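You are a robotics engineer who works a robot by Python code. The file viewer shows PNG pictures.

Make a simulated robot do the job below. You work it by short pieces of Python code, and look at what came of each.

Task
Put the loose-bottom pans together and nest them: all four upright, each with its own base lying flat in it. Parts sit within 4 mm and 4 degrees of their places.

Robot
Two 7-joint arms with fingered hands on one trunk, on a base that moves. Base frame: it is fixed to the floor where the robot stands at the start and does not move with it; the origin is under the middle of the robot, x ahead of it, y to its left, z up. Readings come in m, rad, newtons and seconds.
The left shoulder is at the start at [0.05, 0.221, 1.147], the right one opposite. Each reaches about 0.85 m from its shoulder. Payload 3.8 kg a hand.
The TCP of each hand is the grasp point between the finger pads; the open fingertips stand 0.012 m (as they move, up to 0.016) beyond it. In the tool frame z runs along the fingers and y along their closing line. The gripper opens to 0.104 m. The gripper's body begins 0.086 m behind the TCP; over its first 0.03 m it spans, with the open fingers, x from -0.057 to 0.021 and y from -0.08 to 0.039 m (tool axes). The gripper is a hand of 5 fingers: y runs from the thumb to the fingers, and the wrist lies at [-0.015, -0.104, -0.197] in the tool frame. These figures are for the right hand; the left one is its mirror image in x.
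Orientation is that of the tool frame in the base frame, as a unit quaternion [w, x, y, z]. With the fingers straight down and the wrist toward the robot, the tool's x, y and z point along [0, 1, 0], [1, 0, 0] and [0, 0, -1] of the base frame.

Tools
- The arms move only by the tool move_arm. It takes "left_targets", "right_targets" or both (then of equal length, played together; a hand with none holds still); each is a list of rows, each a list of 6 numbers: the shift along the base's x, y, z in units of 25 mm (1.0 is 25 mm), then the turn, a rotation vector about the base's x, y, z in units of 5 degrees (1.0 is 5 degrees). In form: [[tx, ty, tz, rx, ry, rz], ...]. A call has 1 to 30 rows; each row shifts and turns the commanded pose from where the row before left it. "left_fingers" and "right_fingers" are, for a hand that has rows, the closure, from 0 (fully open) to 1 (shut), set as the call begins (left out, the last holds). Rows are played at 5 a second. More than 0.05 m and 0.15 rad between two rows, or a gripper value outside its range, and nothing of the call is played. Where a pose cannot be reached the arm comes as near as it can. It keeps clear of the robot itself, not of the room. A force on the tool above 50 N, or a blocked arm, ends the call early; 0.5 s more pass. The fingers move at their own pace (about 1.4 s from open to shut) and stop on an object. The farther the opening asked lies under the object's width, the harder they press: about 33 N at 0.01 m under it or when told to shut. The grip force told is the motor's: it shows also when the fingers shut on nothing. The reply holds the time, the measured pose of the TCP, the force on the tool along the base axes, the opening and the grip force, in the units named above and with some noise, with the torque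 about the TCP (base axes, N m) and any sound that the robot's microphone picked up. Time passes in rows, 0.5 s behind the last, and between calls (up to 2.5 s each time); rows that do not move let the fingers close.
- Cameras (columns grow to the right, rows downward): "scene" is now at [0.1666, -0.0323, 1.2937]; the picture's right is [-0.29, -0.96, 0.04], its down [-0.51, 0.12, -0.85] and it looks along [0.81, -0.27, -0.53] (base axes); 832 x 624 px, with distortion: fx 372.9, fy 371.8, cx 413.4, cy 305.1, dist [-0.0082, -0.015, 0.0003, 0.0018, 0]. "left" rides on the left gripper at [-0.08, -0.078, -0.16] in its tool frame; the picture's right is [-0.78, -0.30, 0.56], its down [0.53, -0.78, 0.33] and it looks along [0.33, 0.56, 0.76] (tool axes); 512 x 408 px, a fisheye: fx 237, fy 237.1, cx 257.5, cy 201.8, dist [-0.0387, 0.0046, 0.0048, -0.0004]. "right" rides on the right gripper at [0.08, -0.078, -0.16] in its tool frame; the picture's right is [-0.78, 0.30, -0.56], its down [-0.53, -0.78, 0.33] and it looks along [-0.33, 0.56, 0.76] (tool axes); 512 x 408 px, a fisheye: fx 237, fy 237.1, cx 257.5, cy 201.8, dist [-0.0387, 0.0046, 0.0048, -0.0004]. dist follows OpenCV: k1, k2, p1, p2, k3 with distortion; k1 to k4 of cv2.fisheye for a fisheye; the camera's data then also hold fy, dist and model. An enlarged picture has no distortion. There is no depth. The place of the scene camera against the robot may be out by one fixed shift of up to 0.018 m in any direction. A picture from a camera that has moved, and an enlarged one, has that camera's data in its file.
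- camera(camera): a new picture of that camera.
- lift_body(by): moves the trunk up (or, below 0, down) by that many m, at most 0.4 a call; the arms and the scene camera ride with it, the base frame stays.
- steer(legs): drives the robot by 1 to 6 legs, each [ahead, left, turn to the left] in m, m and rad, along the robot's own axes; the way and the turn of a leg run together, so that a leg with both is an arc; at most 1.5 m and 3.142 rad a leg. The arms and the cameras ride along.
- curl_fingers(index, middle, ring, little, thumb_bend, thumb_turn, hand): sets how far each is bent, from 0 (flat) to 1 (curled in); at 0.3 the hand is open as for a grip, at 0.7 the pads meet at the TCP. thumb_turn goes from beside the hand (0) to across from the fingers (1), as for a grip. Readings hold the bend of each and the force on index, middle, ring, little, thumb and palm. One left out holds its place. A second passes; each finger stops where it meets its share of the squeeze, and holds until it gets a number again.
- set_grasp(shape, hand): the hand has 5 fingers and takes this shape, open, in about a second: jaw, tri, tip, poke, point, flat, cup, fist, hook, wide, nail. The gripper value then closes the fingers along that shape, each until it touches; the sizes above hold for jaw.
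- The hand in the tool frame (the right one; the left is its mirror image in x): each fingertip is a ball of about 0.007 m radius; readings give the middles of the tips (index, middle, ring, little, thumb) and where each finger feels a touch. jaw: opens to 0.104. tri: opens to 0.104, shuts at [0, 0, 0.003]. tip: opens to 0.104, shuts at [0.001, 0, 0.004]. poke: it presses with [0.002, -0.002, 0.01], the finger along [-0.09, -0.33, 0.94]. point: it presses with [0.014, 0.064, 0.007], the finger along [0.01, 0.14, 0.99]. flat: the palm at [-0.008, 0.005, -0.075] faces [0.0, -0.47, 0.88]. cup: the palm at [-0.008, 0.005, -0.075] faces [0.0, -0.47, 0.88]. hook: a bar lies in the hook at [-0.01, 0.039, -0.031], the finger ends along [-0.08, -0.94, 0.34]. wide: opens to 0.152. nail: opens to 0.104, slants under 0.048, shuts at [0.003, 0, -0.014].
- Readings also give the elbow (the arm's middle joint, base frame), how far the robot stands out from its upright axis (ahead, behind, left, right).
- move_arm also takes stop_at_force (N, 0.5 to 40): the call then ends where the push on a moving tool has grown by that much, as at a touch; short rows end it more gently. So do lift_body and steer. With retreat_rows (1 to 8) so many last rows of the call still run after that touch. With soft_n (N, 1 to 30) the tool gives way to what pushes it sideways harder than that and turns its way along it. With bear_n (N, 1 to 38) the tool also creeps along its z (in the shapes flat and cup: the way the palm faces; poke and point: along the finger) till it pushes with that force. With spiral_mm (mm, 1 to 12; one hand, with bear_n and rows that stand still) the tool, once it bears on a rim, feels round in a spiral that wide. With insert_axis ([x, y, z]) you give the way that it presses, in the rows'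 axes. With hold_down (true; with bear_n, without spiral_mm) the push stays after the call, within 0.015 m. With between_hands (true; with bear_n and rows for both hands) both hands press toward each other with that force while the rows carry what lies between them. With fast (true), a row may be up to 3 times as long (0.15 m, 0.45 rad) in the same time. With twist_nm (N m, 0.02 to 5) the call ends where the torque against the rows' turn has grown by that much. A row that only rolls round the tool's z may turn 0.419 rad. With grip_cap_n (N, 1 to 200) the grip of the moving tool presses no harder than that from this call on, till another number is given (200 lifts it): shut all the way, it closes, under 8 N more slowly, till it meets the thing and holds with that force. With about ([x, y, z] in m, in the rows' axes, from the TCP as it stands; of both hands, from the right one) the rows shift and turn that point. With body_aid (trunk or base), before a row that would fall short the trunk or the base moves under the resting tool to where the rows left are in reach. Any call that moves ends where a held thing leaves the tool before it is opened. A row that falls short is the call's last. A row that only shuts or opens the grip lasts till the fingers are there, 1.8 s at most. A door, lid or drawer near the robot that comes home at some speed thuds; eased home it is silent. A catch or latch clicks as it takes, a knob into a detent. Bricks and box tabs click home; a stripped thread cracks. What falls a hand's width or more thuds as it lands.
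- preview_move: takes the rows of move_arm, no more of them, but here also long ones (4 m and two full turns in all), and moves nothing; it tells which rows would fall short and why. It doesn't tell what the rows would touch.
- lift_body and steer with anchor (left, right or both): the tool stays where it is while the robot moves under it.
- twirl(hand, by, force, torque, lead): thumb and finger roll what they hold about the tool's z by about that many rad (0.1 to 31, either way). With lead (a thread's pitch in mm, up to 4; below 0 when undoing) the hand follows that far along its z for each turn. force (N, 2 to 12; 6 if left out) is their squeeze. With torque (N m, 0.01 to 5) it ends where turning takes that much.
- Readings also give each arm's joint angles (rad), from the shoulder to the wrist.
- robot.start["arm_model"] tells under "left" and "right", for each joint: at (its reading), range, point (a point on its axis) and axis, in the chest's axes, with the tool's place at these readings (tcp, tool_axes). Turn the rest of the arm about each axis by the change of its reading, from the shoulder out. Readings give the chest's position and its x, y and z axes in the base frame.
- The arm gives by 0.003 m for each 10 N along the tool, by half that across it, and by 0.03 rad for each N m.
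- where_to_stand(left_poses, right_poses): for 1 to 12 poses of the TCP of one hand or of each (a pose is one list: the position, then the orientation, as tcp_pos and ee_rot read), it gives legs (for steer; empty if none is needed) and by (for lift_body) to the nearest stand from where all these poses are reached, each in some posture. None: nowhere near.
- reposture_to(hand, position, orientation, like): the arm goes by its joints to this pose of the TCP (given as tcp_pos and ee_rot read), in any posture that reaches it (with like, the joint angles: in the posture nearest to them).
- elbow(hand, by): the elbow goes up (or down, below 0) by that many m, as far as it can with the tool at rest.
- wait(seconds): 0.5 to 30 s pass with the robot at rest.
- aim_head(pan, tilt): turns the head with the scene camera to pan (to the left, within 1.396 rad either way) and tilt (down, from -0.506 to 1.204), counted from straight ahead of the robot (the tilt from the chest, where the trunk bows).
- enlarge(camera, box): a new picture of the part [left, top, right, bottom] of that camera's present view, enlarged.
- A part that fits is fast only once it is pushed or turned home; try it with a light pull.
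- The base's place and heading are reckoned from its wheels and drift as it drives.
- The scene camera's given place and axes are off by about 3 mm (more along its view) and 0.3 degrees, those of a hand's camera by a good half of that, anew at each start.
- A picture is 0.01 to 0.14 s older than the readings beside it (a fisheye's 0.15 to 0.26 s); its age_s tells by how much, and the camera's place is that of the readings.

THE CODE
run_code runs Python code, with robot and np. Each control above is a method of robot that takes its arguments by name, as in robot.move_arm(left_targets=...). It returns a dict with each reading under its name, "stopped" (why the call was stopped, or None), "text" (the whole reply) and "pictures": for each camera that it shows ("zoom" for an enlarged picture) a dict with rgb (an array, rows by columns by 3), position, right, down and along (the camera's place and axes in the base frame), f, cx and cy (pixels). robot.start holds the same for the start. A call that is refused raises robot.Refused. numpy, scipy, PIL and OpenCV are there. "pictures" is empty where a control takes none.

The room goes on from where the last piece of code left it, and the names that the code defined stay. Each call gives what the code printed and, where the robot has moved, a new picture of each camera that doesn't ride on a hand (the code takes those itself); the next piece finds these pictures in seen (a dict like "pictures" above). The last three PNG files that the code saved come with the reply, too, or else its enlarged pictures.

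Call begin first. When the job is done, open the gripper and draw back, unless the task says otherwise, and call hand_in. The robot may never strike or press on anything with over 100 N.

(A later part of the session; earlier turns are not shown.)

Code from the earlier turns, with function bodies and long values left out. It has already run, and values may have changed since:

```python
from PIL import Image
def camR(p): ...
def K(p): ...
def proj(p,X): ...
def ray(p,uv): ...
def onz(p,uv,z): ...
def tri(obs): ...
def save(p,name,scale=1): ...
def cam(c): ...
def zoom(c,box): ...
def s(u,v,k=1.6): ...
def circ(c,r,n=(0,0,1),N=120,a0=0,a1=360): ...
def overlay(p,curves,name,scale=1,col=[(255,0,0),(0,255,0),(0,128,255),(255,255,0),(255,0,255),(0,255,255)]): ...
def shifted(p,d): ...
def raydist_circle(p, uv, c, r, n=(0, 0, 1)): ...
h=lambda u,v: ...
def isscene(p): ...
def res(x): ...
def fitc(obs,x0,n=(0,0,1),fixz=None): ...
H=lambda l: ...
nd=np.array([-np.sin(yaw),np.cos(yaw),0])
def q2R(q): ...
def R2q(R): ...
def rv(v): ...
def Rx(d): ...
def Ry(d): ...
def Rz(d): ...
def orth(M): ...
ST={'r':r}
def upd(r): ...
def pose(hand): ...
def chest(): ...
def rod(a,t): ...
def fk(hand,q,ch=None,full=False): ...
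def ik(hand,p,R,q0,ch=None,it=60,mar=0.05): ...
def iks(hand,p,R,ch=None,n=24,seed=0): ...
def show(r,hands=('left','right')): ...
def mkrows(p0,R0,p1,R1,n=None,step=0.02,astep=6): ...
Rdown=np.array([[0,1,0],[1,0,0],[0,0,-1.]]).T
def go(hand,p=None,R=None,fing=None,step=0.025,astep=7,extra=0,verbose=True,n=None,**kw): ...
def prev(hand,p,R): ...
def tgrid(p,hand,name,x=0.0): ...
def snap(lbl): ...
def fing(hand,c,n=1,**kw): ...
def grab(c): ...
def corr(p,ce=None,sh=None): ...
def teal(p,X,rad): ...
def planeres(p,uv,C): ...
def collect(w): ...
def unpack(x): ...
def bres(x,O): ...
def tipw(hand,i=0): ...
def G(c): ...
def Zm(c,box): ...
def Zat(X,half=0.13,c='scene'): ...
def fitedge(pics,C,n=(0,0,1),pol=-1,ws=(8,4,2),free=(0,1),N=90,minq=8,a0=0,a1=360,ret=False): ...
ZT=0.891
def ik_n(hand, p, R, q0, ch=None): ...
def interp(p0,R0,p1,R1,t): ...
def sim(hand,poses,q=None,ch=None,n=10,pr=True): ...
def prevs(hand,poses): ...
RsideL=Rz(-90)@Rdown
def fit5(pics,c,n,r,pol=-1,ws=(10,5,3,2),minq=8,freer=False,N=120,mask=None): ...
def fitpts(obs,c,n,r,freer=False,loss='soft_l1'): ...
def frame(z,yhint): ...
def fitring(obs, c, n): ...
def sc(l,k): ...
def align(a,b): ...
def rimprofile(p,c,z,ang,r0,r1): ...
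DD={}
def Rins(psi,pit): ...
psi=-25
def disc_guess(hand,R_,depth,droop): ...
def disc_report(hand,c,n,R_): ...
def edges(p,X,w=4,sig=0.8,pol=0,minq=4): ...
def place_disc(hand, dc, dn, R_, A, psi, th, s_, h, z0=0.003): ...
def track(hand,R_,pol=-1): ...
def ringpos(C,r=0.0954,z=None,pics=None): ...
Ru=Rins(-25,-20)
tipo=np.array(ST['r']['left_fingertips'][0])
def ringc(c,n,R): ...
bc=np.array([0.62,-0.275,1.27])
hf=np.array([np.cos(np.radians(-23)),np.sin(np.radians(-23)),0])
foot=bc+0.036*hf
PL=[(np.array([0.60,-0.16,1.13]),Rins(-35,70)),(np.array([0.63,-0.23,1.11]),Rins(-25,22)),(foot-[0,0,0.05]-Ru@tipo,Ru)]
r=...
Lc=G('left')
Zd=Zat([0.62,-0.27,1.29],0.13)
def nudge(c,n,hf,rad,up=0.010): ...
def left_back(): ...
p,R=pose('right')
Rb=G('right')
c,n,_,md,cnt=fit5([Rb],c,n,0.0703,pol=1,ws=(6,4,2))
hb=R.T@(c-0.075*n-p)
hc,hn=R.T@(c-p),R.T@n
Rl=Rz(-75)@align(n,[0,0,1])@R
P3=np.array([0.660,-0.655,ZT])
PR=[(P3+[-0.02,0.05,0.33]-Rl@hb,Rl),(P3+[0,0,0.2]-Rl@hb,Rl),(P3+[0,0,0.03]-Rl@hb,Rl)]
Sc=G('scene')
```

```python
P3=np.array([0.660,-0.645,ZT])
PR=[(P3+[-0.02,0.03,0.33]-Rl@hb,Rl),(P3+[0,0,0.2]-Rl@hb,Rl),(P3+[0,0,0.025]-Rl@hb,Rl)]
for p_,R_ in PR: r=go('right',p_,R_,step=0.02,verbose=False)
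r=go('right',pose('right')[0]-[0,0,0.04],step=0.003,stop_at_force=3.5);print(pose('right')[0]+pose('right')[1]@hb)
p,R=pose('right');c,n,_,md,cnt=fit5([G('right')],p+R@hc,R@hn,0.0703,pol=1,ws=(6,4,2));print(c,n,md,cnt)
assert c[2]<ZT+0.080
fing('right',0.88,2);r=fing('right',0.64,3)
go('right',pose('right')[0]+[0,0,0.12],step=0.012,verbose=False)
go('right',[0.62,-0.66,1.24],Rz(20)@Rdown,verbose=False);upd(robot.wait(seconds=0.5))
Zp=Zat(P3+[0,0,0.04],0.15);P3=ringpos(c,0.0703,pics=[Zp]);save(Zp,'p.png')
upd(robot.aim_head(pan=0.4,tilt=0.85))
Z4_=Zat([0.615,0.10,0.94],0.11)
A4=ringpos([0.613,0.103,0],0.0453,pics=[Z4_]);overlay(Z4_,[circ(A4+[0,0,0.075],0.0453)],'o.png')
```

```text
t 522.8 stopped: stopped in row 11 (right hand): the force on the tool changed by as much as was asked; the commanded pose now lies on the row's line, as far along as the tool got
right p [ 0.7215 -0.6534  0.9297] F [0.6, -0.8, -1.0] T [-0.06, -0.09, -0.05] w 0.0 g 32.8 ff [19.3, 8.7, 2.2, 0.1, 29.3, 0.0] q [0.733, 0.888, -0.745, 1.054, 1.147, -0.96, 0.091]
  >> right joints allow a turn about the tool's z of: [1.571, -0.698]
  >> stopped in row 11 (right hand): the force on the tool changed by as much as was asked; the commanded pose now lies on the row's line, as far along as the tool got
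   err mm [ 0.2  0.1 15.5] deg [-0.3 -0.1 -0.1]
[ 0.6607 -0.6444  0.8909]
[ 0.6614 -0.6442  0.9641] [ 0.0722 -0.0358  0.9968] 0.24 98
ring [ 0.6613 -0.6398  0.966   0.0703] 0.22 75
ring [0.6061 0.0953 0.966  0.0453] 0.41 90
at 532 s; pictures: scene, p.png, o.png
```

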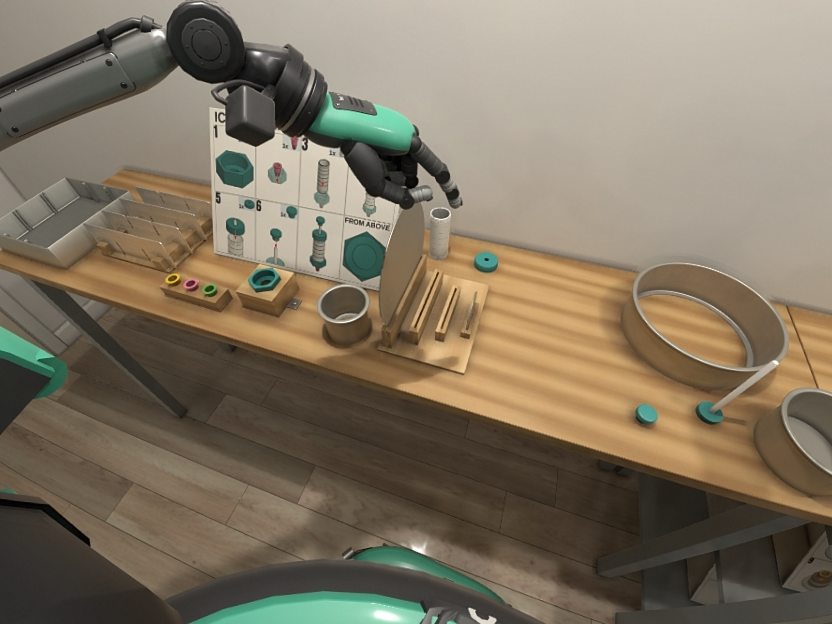

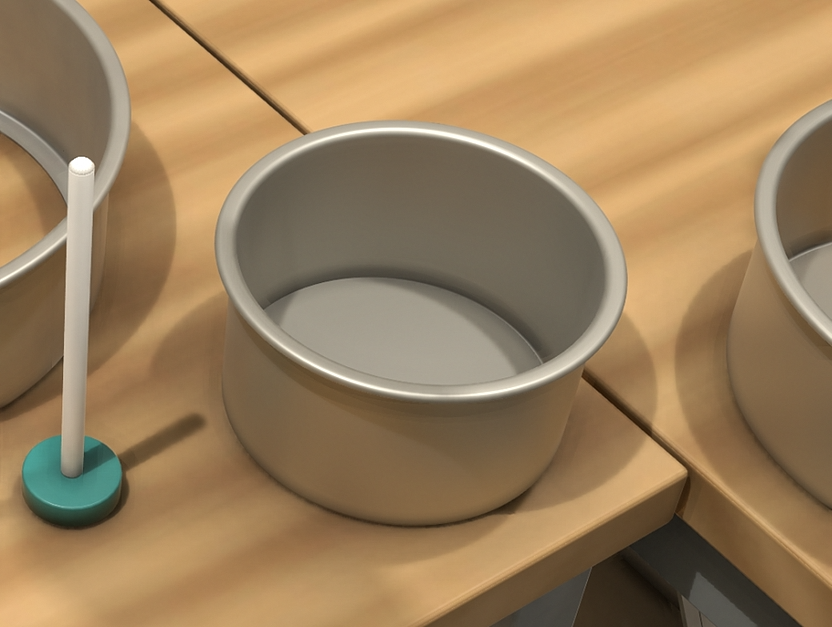

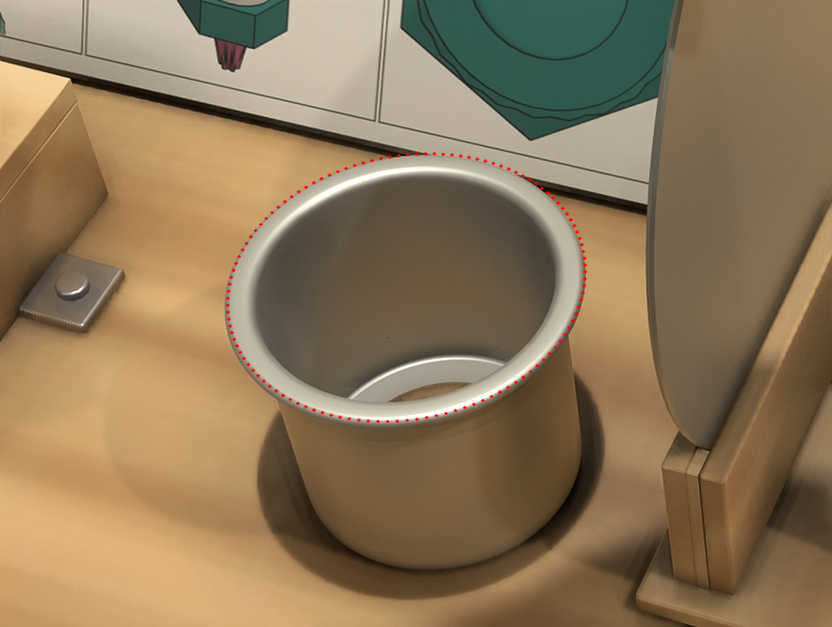

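```python
go('left',[0.58,0.07,1.20],Rz(-5)@Rdown,verbose=False)
upd(robot.set_grasp(shape='tri',hand='left'))
R4=Rz(-5)@Rdown;g=A4+[0,0,0.0765-0.014]
PL=[(g+[0,0,0.06],R4),(g,R4)];sim('left',PL)
go('left',g+[0,0,0.05],R4,fing=0.0,step=0.02);upd(robot.wait(seconds=0.5))
Lc=G('left');Cl,e,k=fitedge([Lc],[*A4[:2],ZT+0.075,0.0453],pol=1,ws=(6,4,2));print(Cl,e,k,ST['r']['left_fingertips'])
overlay(Lc,[circ(A4+[0,0,0.075],0.0453),[tipw('left',i)-[0,0,0.035] for i in (0,1,4)]],'l.png',2)
```

```text
left [0.606 0.095 1.014] err 0.0 margin 0.24 q [ 0.78  1.44 -1.13  2.08  0.84 -0.8   0.8 ] elbow [0.24 0.29 1.3 ] wrist [0.5  0.12 1.21]
left [0.606 0.095 0.954] err 0.0001 margin 0.44 q [ 0.67  1.35 -1.16  1.97  0.69 -0.71  0.87] elbow [0.25 0.28 1.28] wrist [0.5  0.12 1.15]
t 538.2 stopped: None
left p [0.6035 0.0946 1.0013] F [0.7, 0.2, 0.6] T [-0.01, 0.04, -0.05] w 0.0976 g 0.0 ff [0.0, 0.1, 0.0, 0.1, 0.0, 0.0] q [0.747, 1.421, -1.127, 2.065, 0.813, -0.782, 0.813]
  >> left joints allow a turn about the tool's z of: [3.491, -2.443]
   err mm [-2.6 -0.7 -2.2] deg [-0.2  0.1 -0.2]
[0.606  0.0984 0.966  0.0453] 0.26 50 [[-0.0093, 0.0574, 0.004], [0.0078, 0.0589, 0.0042], [0.0246, -0.0068, -0.0552], [0.0371, -0.0091, -0.0612], [-0.0004, -0.0596, 0.0006]]
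at 540 s; pictures: scene, l.png
```

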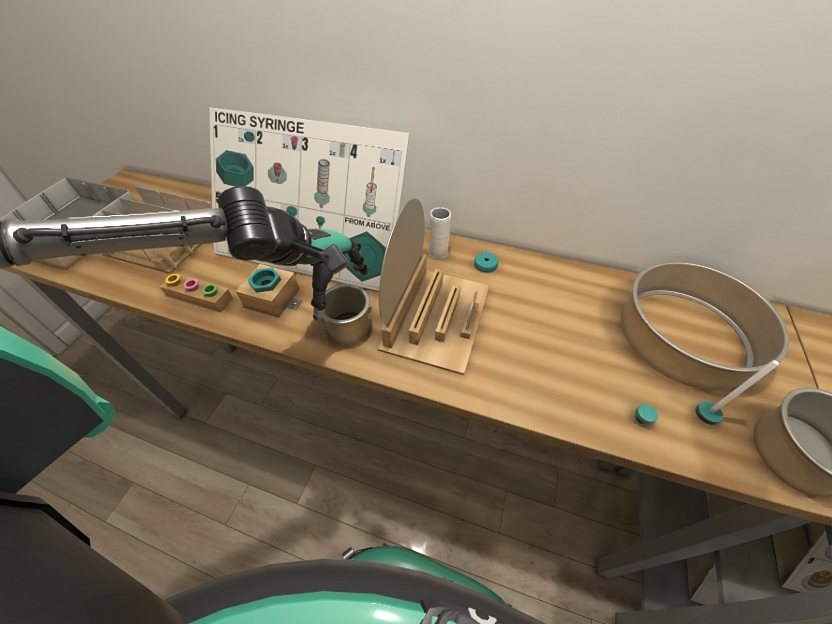

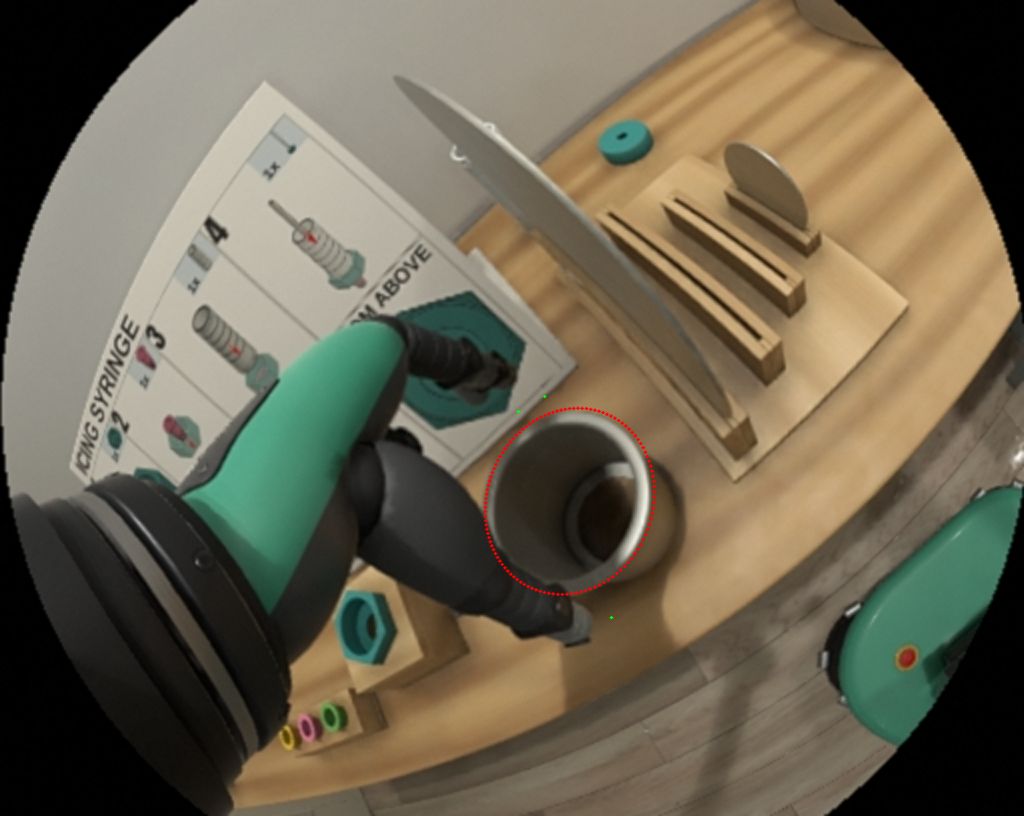

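```python
g=np.array([0.6055,0.097,ZT+0.0765-0.013])
go('left',g,R4,step=0.006,stop_at_force=3)
r=fing('left',0.45,5);show(r,('left',));print(r['left_fingertips'])
go('left',pose('left')[0]+[0,0,0.03],step=0.008);upd(robot.wait(seconds=0.5))
p,R=pose('left');Lc=G('left');c,n,_,md,cnt=fit5([Lc],p+[0,0,0.012],[0,0,1],0.0453,pol=1,ws=(6,4,2));print(c-p,n,md,cnt)
overlay(Lc,[circ(c,0.0453,n)],'l.png',2)
```

```text
t 544.9 stopped: None
left p [0.6049 0.0999 0.9545] F [0.4, -0.5, 0.0] T [0.03, 0.01, 0.0] w 0.0976 g 0.0 ff [0.6, 0.0, 0.1, 0.0, 0.4, 0.0] q [0.742, 1.361, -1.232, 1.979, 0.686, -0.71, 0.89]
  >> left joints allow a turn about the tool's z of: [0.349, -2.443]
   err mm [-0.6  2.9  0. ] deg [0.2 0.1 0.4]
t 546.9 stopped: None
left p [0.6056 0.0965 0.9556] F [-0.3, 0.6, 2.5] T [-0.07, -0.09, -0.01] w 0.0751 g 33.1 ff [22.3, 16.2, 0.1, 0.0, 37.5, 0.0] q [0.74, 1.363, -1.23, 1.981, 0.684, -0.707, 0.89]
  >> left joints allow a turn about the tool's z of: [0.349, -2.443]
[[-0.0089, 0.0524, 0.0038], [0.0088, 0.0448, 0.0039], [0.0241, -0.0068, -0.0615], [0.0366, -0.0082, -0.068], [0.0015, -0.0439, 0.0033]]
t 548.0 stopped: None
left p [0.6043 0.0973 0.9841] F [0.2, -0.3, -0.2] T [0.01, -0.01, 0.0] w 0.0751 g 33.5 ff [22.3, 16.2, 0.0, 0.1, 37.6, 0.0] q [0.775, 1.403, -1.199, 2.037, 0.761, -0.759, 0.85]
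  >> left joints allow a turn about the tool's z of: [3.316, -2.443]
   err mm [-1.3  0.8 -1.5] deg [ 0.2  0.1 -0.2]
[-0.0045 -0.0031  0.0283] [ 0.196  -0.1704  0.9657] 0.18 65
at 549 s; pictures: scene, l.png
```

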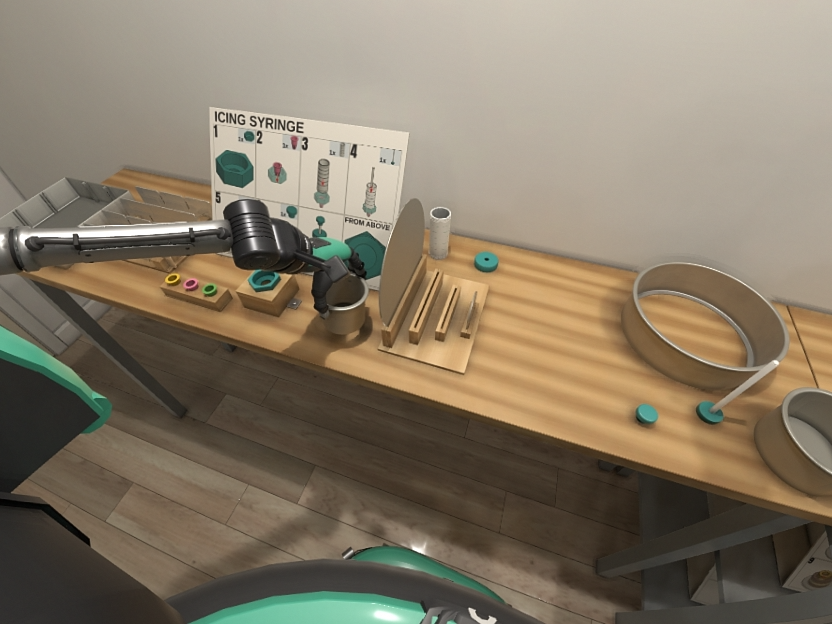

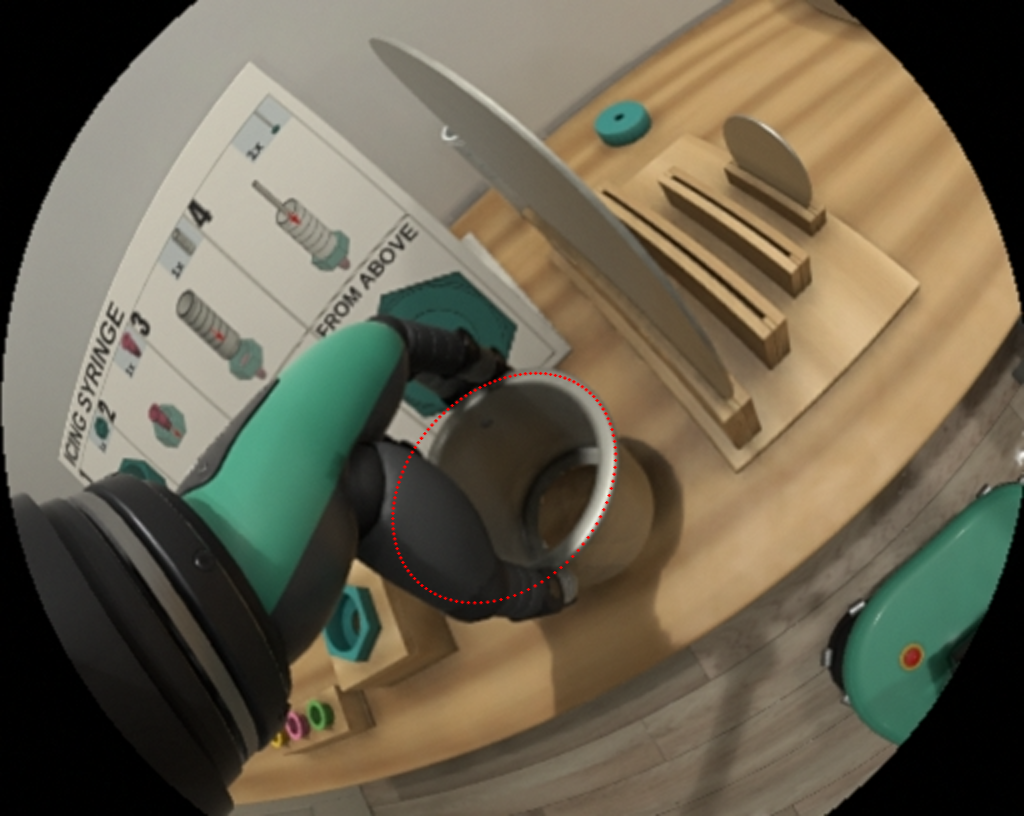

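```python
go('left',[0.59,0.10,1.23],step=0.02,verbose=False)
upd(robot.aim_head(pan=-0.05,tilt=0.8))
R4b=Rz(-40)@Rdown
go('left',[0.62,-0.17,1.22],R4b,verbose=False)
go('left',[0.655,-0.255,1.0],R4b,step=0.02,verbose=False);upd(robot.wait(seconds=0.5))
p,R=pose('left');Lc=G('left');Zd=Zat(p-[0,0,0.02],0.09)
c,n,_,md,cnt=fit5([Lc,Zd],p+[0,0,0.012],[0,0,1],0.0453,pol=1,ws=(6,4,2));print(c-p,n,md,cnt)
overlay(Zd,[circ(c,0.0453,n),circ(c-0.075*n,0.0375,n)],'o.png')
```

```text
[ 0.0046 -0.004   0.0107] [ 0.0622 -0.057   0.9964] 0.18 110
at 559 s; pictures: scene, o.png
```

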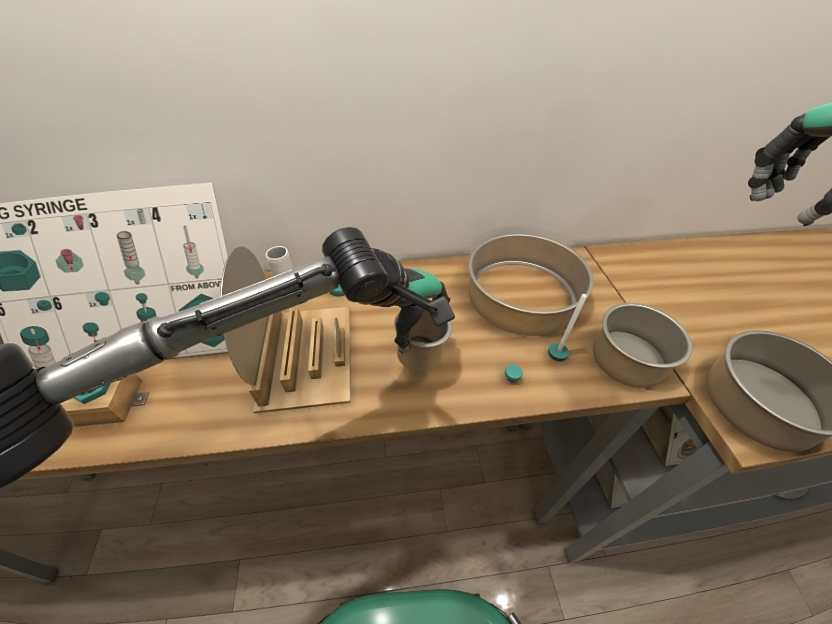

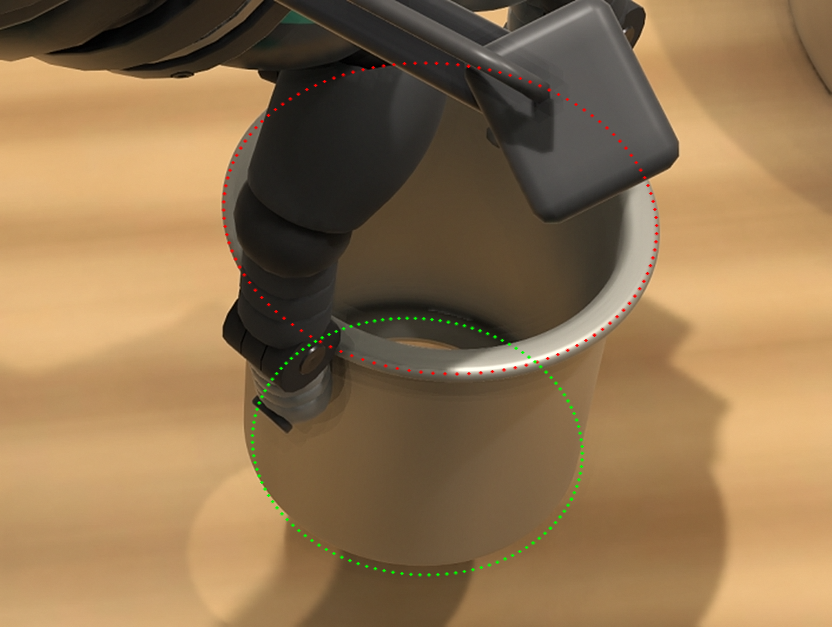

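```python
go('left',pose('left')[0]-[0,0,0.033],step=0.012,verbose=False)
r=go('left',pose('left')[0]-[0,0,0.02],step=0.002,stop_at_force=3)
fing('left',0.0,4)
go('left',pose('left')[0]+[0,0,0.06],step=0.008)
Rg=Rz(4)@Rx(4)@RsideL
top4=np.array([0.7062,-0.1092,0.9692]);gp=top4+[0,0,-0.009]
go('left',gp+[-0.02,-0.04,0.11],Rg,fing=0.84,extra=3,verbose=False)
go('left',gp+[0,-0.001,0.03],Rg,step=0.012,stop_at_force=3);upd(robot.wait(seconds=0.5))
Zd=Zat([0.70,-0.11,0.98],0.08);Lc=G('left')
overlay(Zd,[circ(DD[4][:3],DD[4][3],nd),[tipw('left',i) for i in (0,1,4)]],'o.png');overlay(Lc,[circ(DD[4][:3],DD[4][3],nd),[tipw('left',i) for i in (0,1,4)]],'l.png',2)
A4=ringpos([0.658,-0.257,0],0.0453)
```

```text
t 562.5 stopped: stopped in row 9 (left hand): the force on the tool changed by as much as was asked; the commanded pose now lies on the row's line, as far along as the tool got
left p [ 0.6556 -0.2541  0.9565] F [-1.3, -0.3, -0.3] T [-0.03, -0.04, 0.0] w 0.0742 g 33.0 ff [23.2, 16.7, 0.0, 0.0, 38.3, 0.0] q [0.962, 0.435, -1.34, 1.574, 0.73, -0.935, 0.49]
  >> left joints allow a turn about the tool's z of: [1.571, -2.094]
  >> stopped in row 9 (left hand): the force on the tool changed by as much as was asked; the commanded pose now lies on the row's line, as far along as the tool got
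   err mm [-1.4  0.6 10.3] deg [-0.  -0.   0.1]
t 566.6 stopped: None
left p [ 0.655  -0.2549  1.0171] F [-0.5, 0.4, 0.3] T [-0.02, -0.02, -0.01] w 0.1024 g 0.0 ff [0.0, 0.0, 0.0, 0.0, 0.0, 0.0] q [1.03, 0.461, -1.283, 1.674, 0.799, -1.059, 0.494]
  >> left joints allow a turn about the tool's z of: [1.745, -2.443]
   err mm [-0.6 -0.6  0.9] deg [-0.  -0.   0.1]
t 573.1 stopped: None
left p [ 0.7044 -0.1095  0.9912] F [0.2, -0.2, -0.4] T [-0.01, -0.01, -0.01] w 0.0177 g 0.1 ff [0.0, 0.0, 0.0, 0.1, 0.1, 0.1] q [1.096, 0.527, -1.183, 1.143, 1.641, -1.204, -1.07]
  >> left joints allow a turn about the tool's z of: [0.698, -3.491]
   err mm [-1.8  0.7  1. ] deg [ 0.1  0.1 -0.2]
ring [ 0.6565 -0.2564  0.966   0.0453] 0.57 90
at 574 s; pictures: scene, o.png, l.png
```

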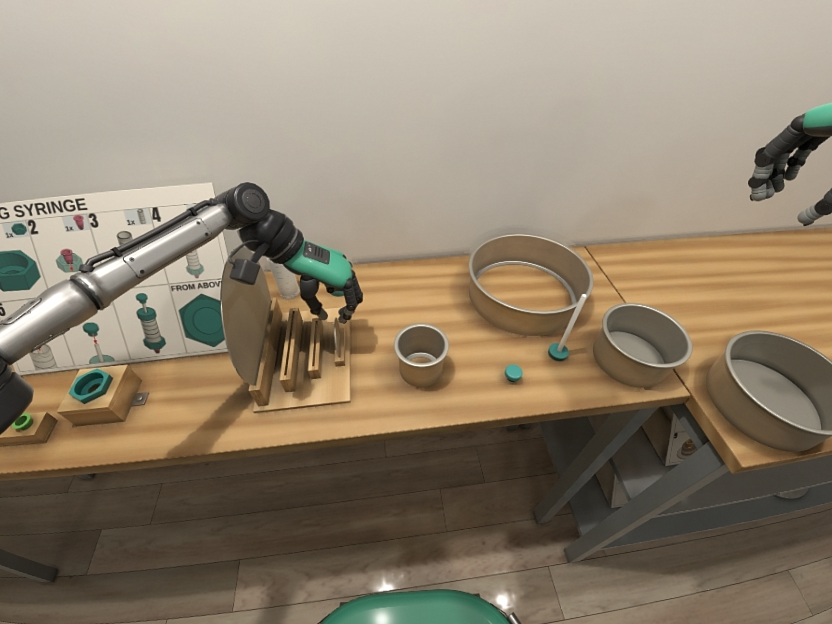

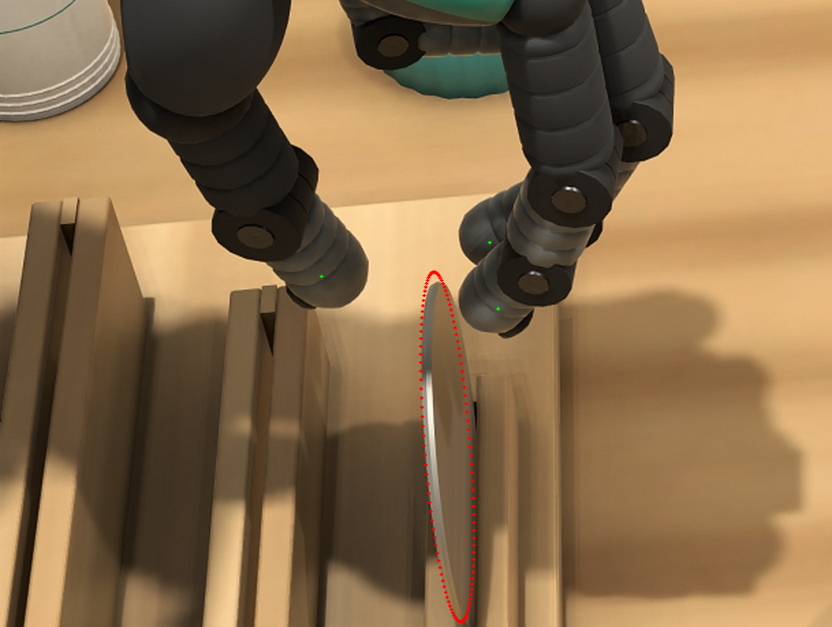

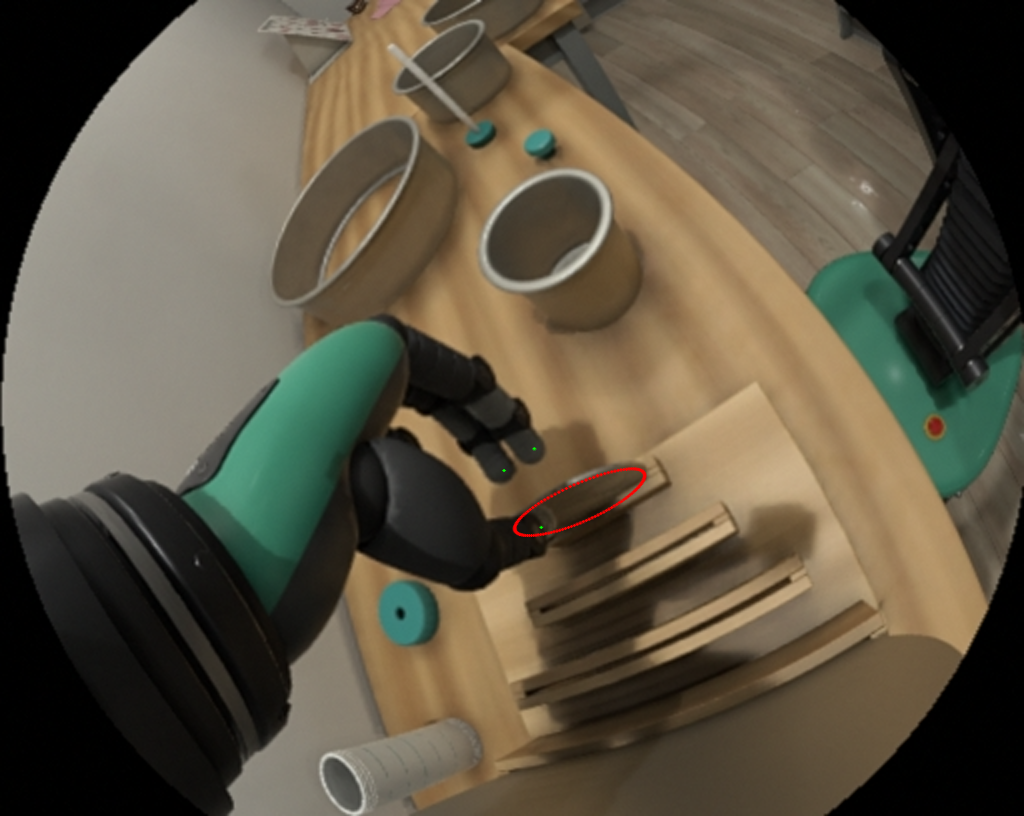

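```python
Rg=Rz(4)@Rx(8)@RsideL
go('left',np.array([0.7055,-0.1108,0.985]),Rg,verbose=False)
go('left',np.array([0.7055,-0.1108,0.9595]),Rg,step=0.005,stop_at_force=3)
r=fing('left',1.0,5);show(r,('left',))
go('left',pose('left')[0]+[0,0,0.03],step=0.005,verbose=False)
go('left',pose('left')[0]+[0,-0.01,0.06],step=0.012,verbose=False)
PL=[(np.array([0.66,-0.20,1.08]),Rins(-55,88)),(np.array([0.65,-0.25,1.055]),Rins(psi,76))]
for p_,R_ in PL: r=go('left',p_,R_,step=0.02,astep=6,verbose=False)
upd(robot.wait(seconds=0.5));Lc=G('left');c,n=disc_guess('left',0.0355,0.011,0)
Zd=Zat(A4+[0,0,0.10],0.09)
overlay(Zd,[circ(c,0.0355,n),circ(A4+[0,0,0.075],0.0453)],'o.png');overlay(Lc,[circ(c,0.0355,n),circ(A4+[0,0,0.075],0.0453)],'l.png',2);print(ST['r']['left_fingertips'])
```

```text
t 575.7 stopped: None
left p [ 0.7071 -0.1094  0.9584] F [-0.1, 0.2, 0.1] T [-0.02, -0.03, 0.04] w 0.0177 g 0.0 ff [0.0, 0.0, 0.1, 0.1, 0.1, 0.0] q [1.084, 0.478, -1.222, 1.08, 1.574, -1.182, -1.072]
  >> left joints allow a turn about the tool's z of: [0.524, -3.316]
   err mm [ 1.6  1.4 -1.1] deg [ 0.2 -0.4 -0.2]
t 577.7 stopped: None
left p [ 0.7058 -0.11    0.9596] F [0.8, -1.0, -0.2] T [-0.09, -0.05, -0.02] w 0.0 g 33.1 ff [14.1, 16.6, 0.0, 0.1, 29.0, 0.1] q [1.082, 0.478, -1.22, 1.082, 1.576, -1.18, -1.073]
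  >> left joints allow a turn about the tool's z of: [0.524, -3.316]
[[-0.0104, 0.0045, 0.0029], [0.0085, 0.0039, 0.0029], [0.0254, -0.0059, -0.0646], [0.0372, -0.0061, -0.0709], [0.0001, -0.006, 0.0021]]
at 586 s; pictures: scene, o.png, l.png
```

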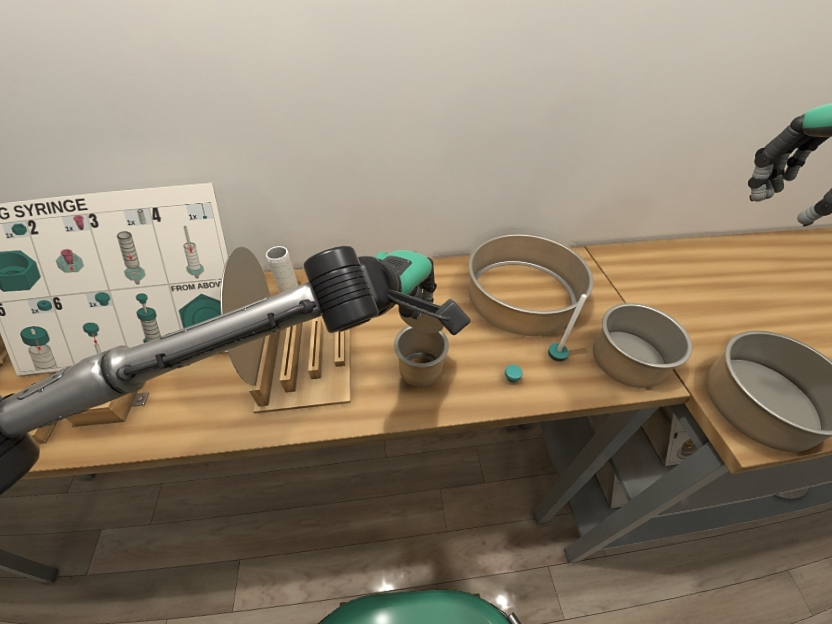

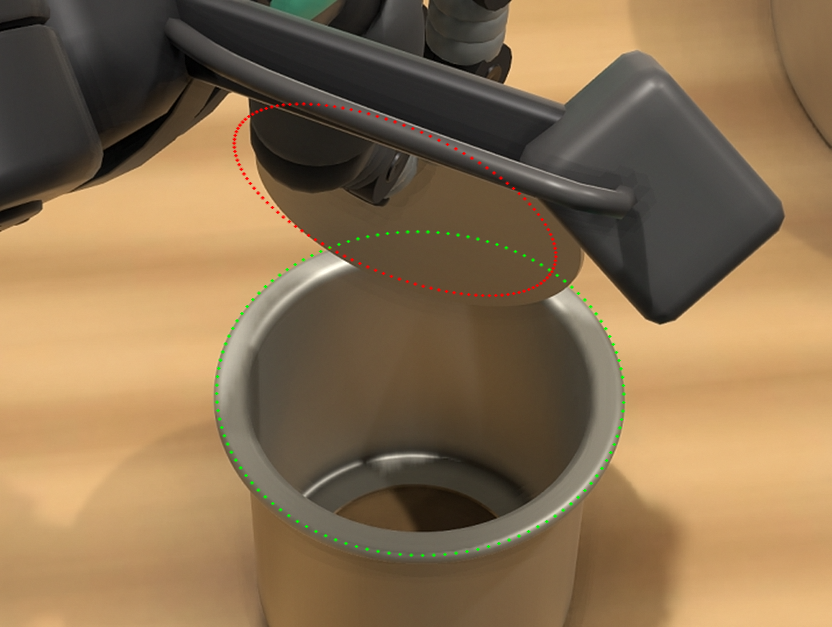

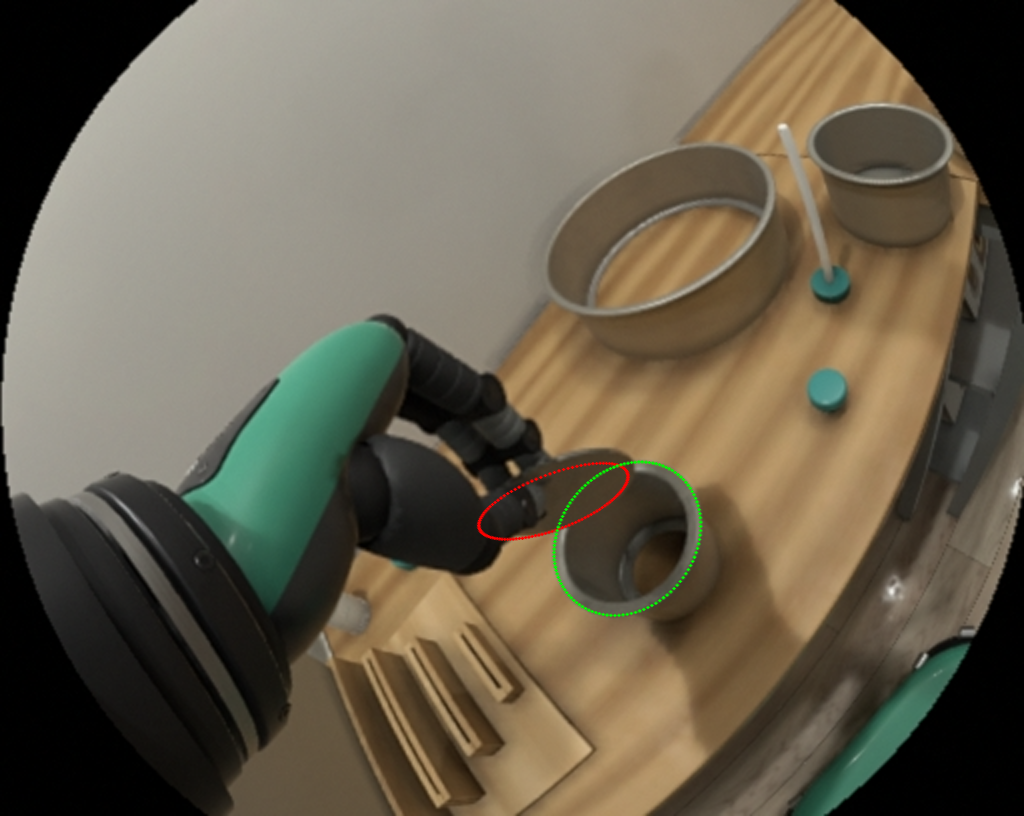

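```python
c,n,rr,md,cnt=fitpts([(Zd,[(583,250),(570,288),(515,305),(420,292),(340,255),(275,205),(252,150)]),(Lc,sc([(600,449),(636,466),(560,457),(520,538)],2))],c+[-0.001,-0.004,0],n,0.036);print(md)
dc,dn=disc_report('left',c,n,0.0355)
A4h,e,k=fitedge([Lc],[*A4[:2],ZT+0.075,0.0453],pol=1,ws=(4,2));print(A4h,A4)
overlay(Zd,[circ(c,0.036,n)],'o.png');overlay(Lc,[circ(c,0.036,n)],'l.png',2)
```

```text
0.06
in tool c [-0.0057 -0.0017  0.0224] n [0.0263 0.9971 0.0716] droop 4.1 depth 0.0143 | world c [ 0.6513 -0.2544  1.0326] tilt 80.2 heading -23.6
[ 0.6564 -0.2566  0.966   0.0453] [ 0.6565 -0.2564  0.891 ]
at 586 s; pictures: o.png, l.png
```

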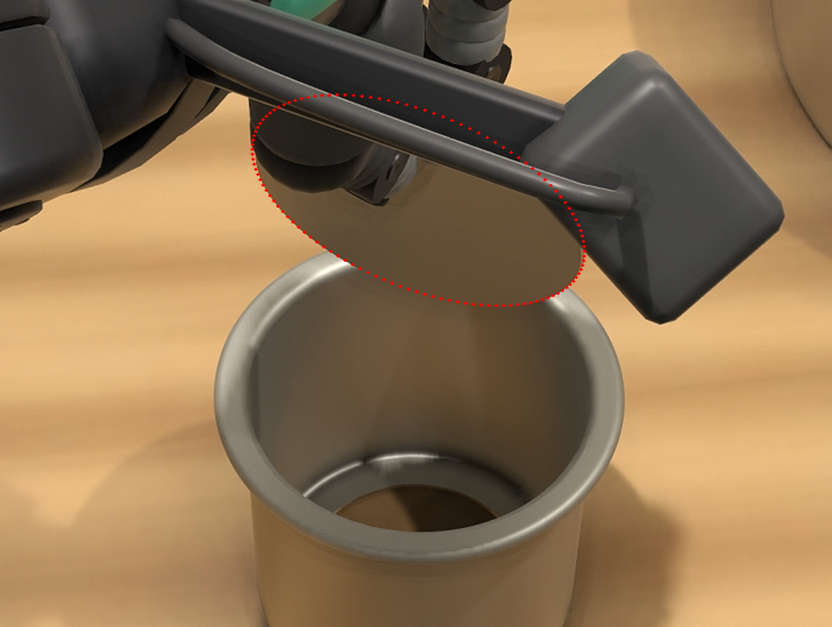

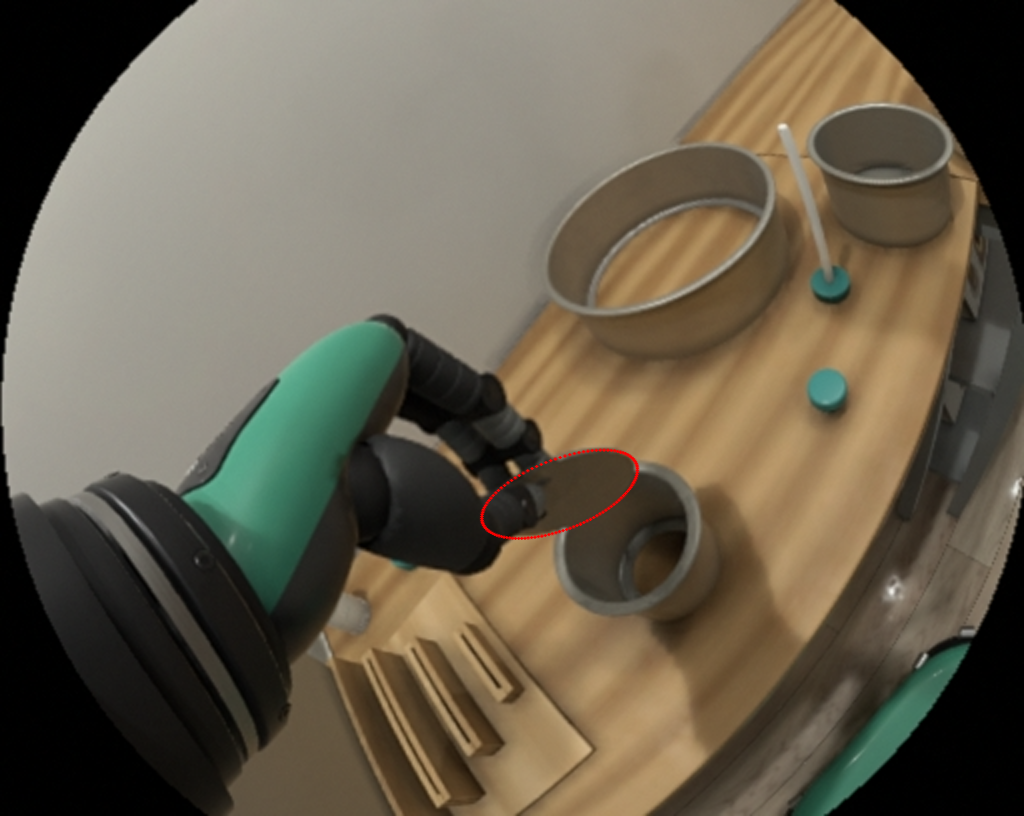

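```python
p_,R_=place_disc('left',dc,dn,0.0355,A4,psi,78,0.001,0.06,z0=0.0005);go('left',p_,R_,step=0.008)
p,R=pose('left');Zd=Zat(A4+[0,0,0.07],0.08);overlay(Zd,[circ(p+R@dc,0.036,R@dn),circ(A4+[0,0,0.075],0.0453)],'o.png')
p_,R_=place_disc('left',dc,dn,0.0355,A4,psi,78,0.003,0.015,z0=0.0005);r=go('left',p_,R_,step=0.004,stop_at_force=2.5)
if not r['stopped']:
    p_,R_=place_disc('left',dc,dn,0.0355,A4,psi,78,0.005,0.001,z0=0.0005);go('left',p_,R_,step=0.002,stop_at_force=2.5)
p,R=pose('left');Zd=Zat(A4+[0,0,0.06],0.08);overlay(Zd,[circ(p+R@dc,0.036,R@dn),circ(A4+[0,0,0.075],0.0453)],'o2.png');save(G('left'),'l.png',2)
```

```text
t 587.5 stopped: None
left p [ 0.6561 -0.2517  1.0087] F [0.3, 0.0, 0.1] T [0.04, 0.01, 0.01] w 0.0 g 32.8 ff [13.7, 15.7, 0.1, 0.1, 29.4, 0.1] q [0.86, 0.534, -1.29, 1.85, 0.25, -0.99, 0.946]
  >> left joints allow a turn about the tool's z of: [3.491, -1.745]
   err mm [ 0.3 -2.   0.5] deg [0.4 0.3 0.1]
t 590.3 stopped: None
left p [ 0.6562 -0.252   0.964 ] F [-0.6, 0.3, 0.7] T [0.0, 0.0, -0.02] w 0.0 g 32.6 ff [13.6, 16.2, 0.0, 0.1, 29.9, 0.1] q [0.798, 0.517, -1.323, 1.759, 0.147, -0.885, 0.995]
  >> left joints allow a turn about the tool's z of: [0.698, -1.92]
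   err mm [-1.4 -1.4  0.8] deg [-0.1 -0.1  0. ]
t 592.2 stopped: None
left p [ 0.6618 -0.2507  0.9499] F [0.8, 0.2, 1.6] T [0.01, -0.02, 0.01] w 0.0 g 32.9 ff [14.0, 16.4, 0.0, 0.0, 30.4, 0.0] q [0.78, 0.506, -1.325, 1.719, 0.124, -0.85, 1.0]
  >> left joints allow a turn about the tool's z of: [0.698, -1.92]
   err mm [2.4 0.7 0.7] deg [-0.2  0.  -0. ]
at 592 s; pictures: scene, o.png, o2.png, l.png
```

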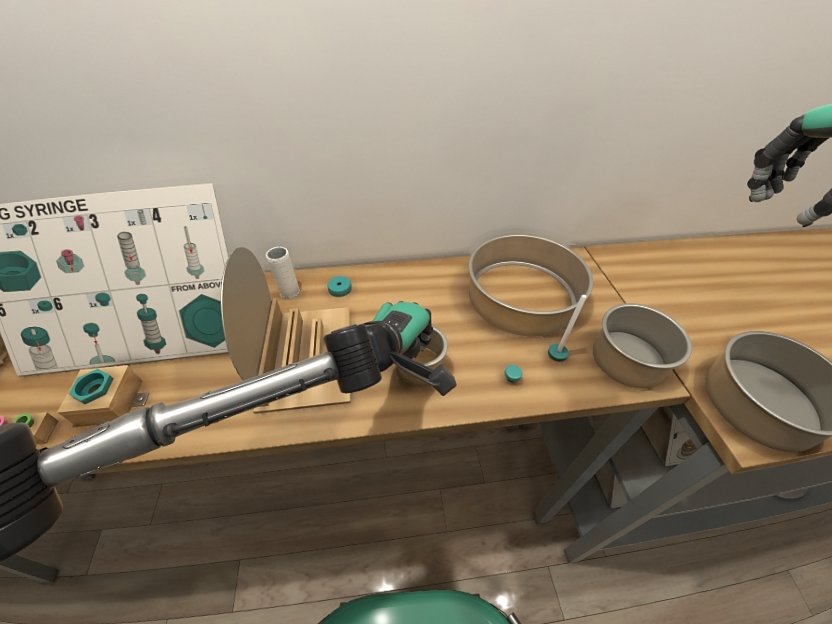

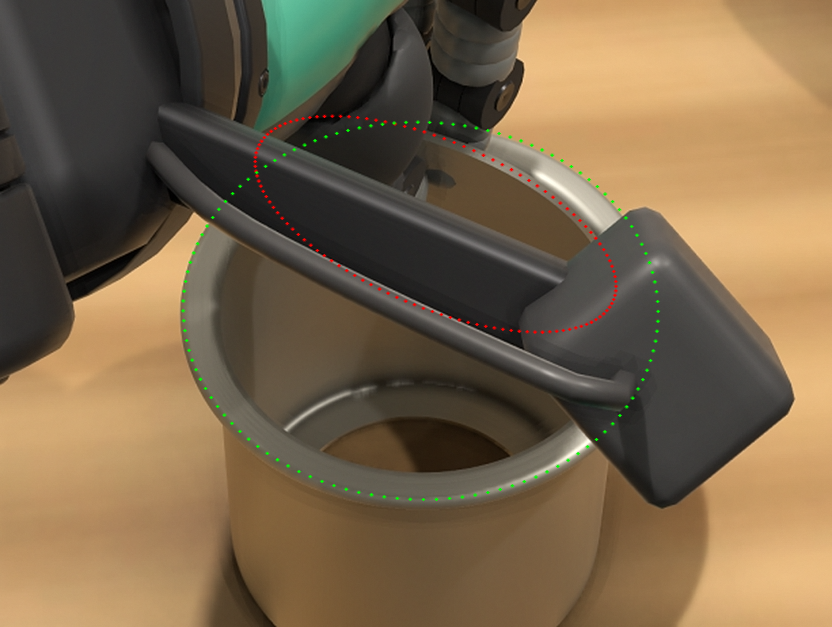

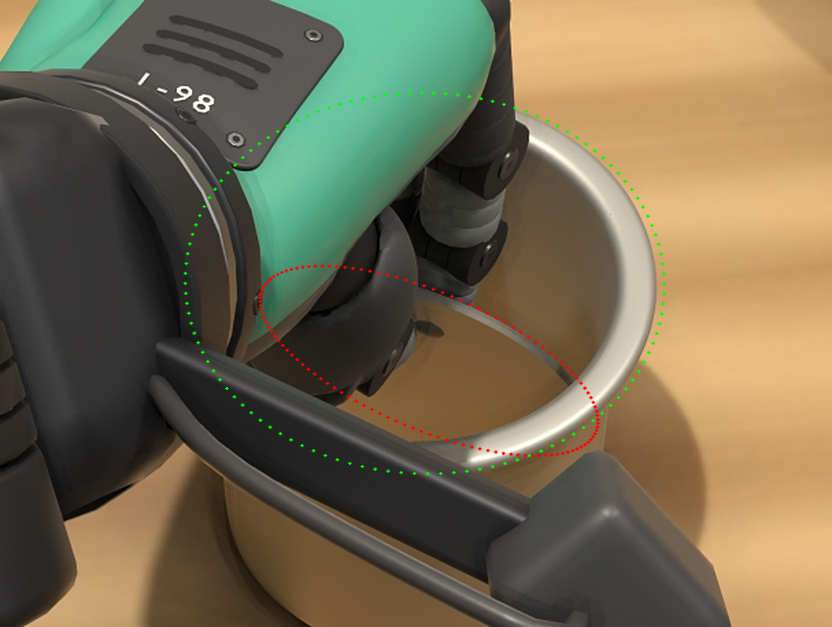

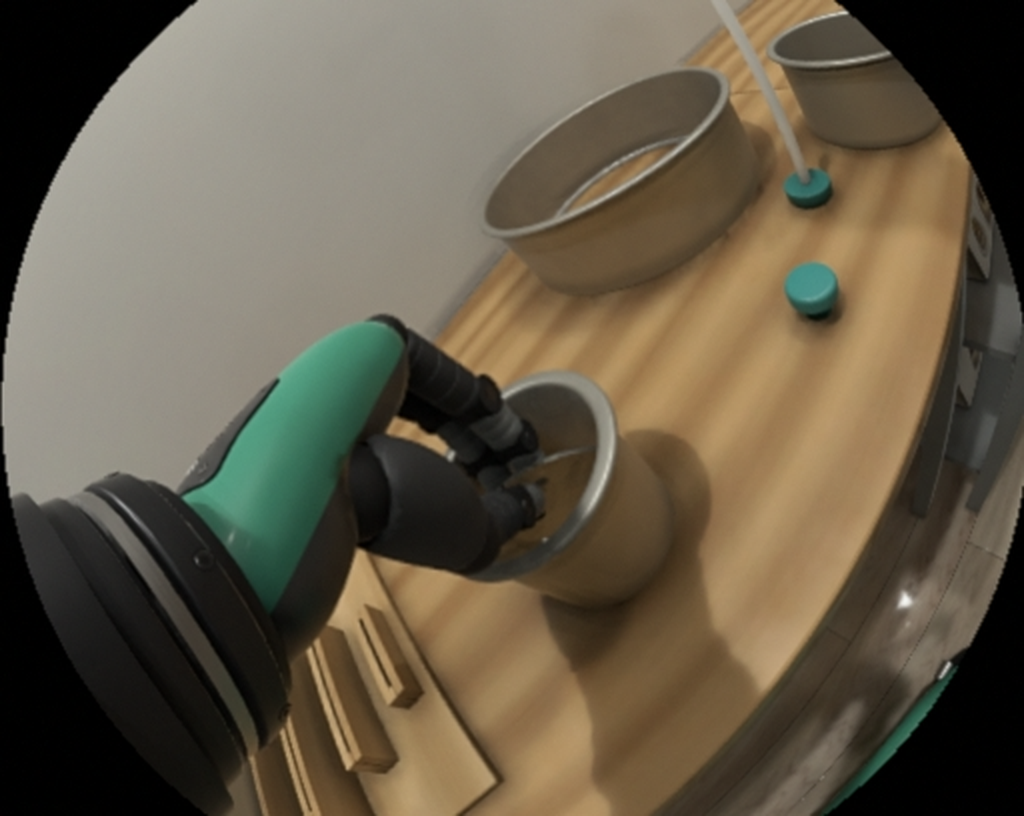

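```python
r=fing('left',0.92,2);show(r,('left',))
p,R=pose('left');r=go('left',p-R[:,2]*0.05,R,step=0.008)
go('left',[0.66,-0.15,1.10],Rins(-55,85),verbose=False);upd(robot.wait(seconds=0.5))
Zd=Zat(A4+[0,0,0.05],0.07);A4=ringpos(A4,0.0453,pics=[Zd]);Lc=G('left');save(Zd,'o.png');save(Lc,'l.png',2)
```

```text
t 593.7 stopped: None
left p [ 0.6609 -0.2509  0.9495] F [0.1, 0.9, -0.4] T [0.0, 0.0, -0.03] w 0.0104 g 0.0 ff [0.1, 0.0, 0.0, 0.0, 0.3, 0.0] q [0.78, 0.506, -1.325, 1.719, 0.124, -0.85, 1.0]
  >> left joints allow a turn about the tool's z of: [0.698, -1.92]
t 595.5 stopped: None
left p [ 0.6479 -0.2452  0.9969] F [0.0, -1.0, -0.4] T [-0.01, 0.02, -0.02] w 0.0078 g 0.1 ff [0.0, 0.0, 0.0, 0.0, 0.0, 0.0] q [0.834, 0.572, -1.307, 1.881, 0.204, -0.962, 0.984]
  >> left joints allow a turn about the tool's z of: [0.873, -1.745]
   err mm [-0.4 -0.4 -0.6] deg [-0.   0.   0.2]
ring [ 0.6572 -0.254   0.966   0.0453] 0.56 90
at 598 s; pictures: scene, o.png, l.png
```

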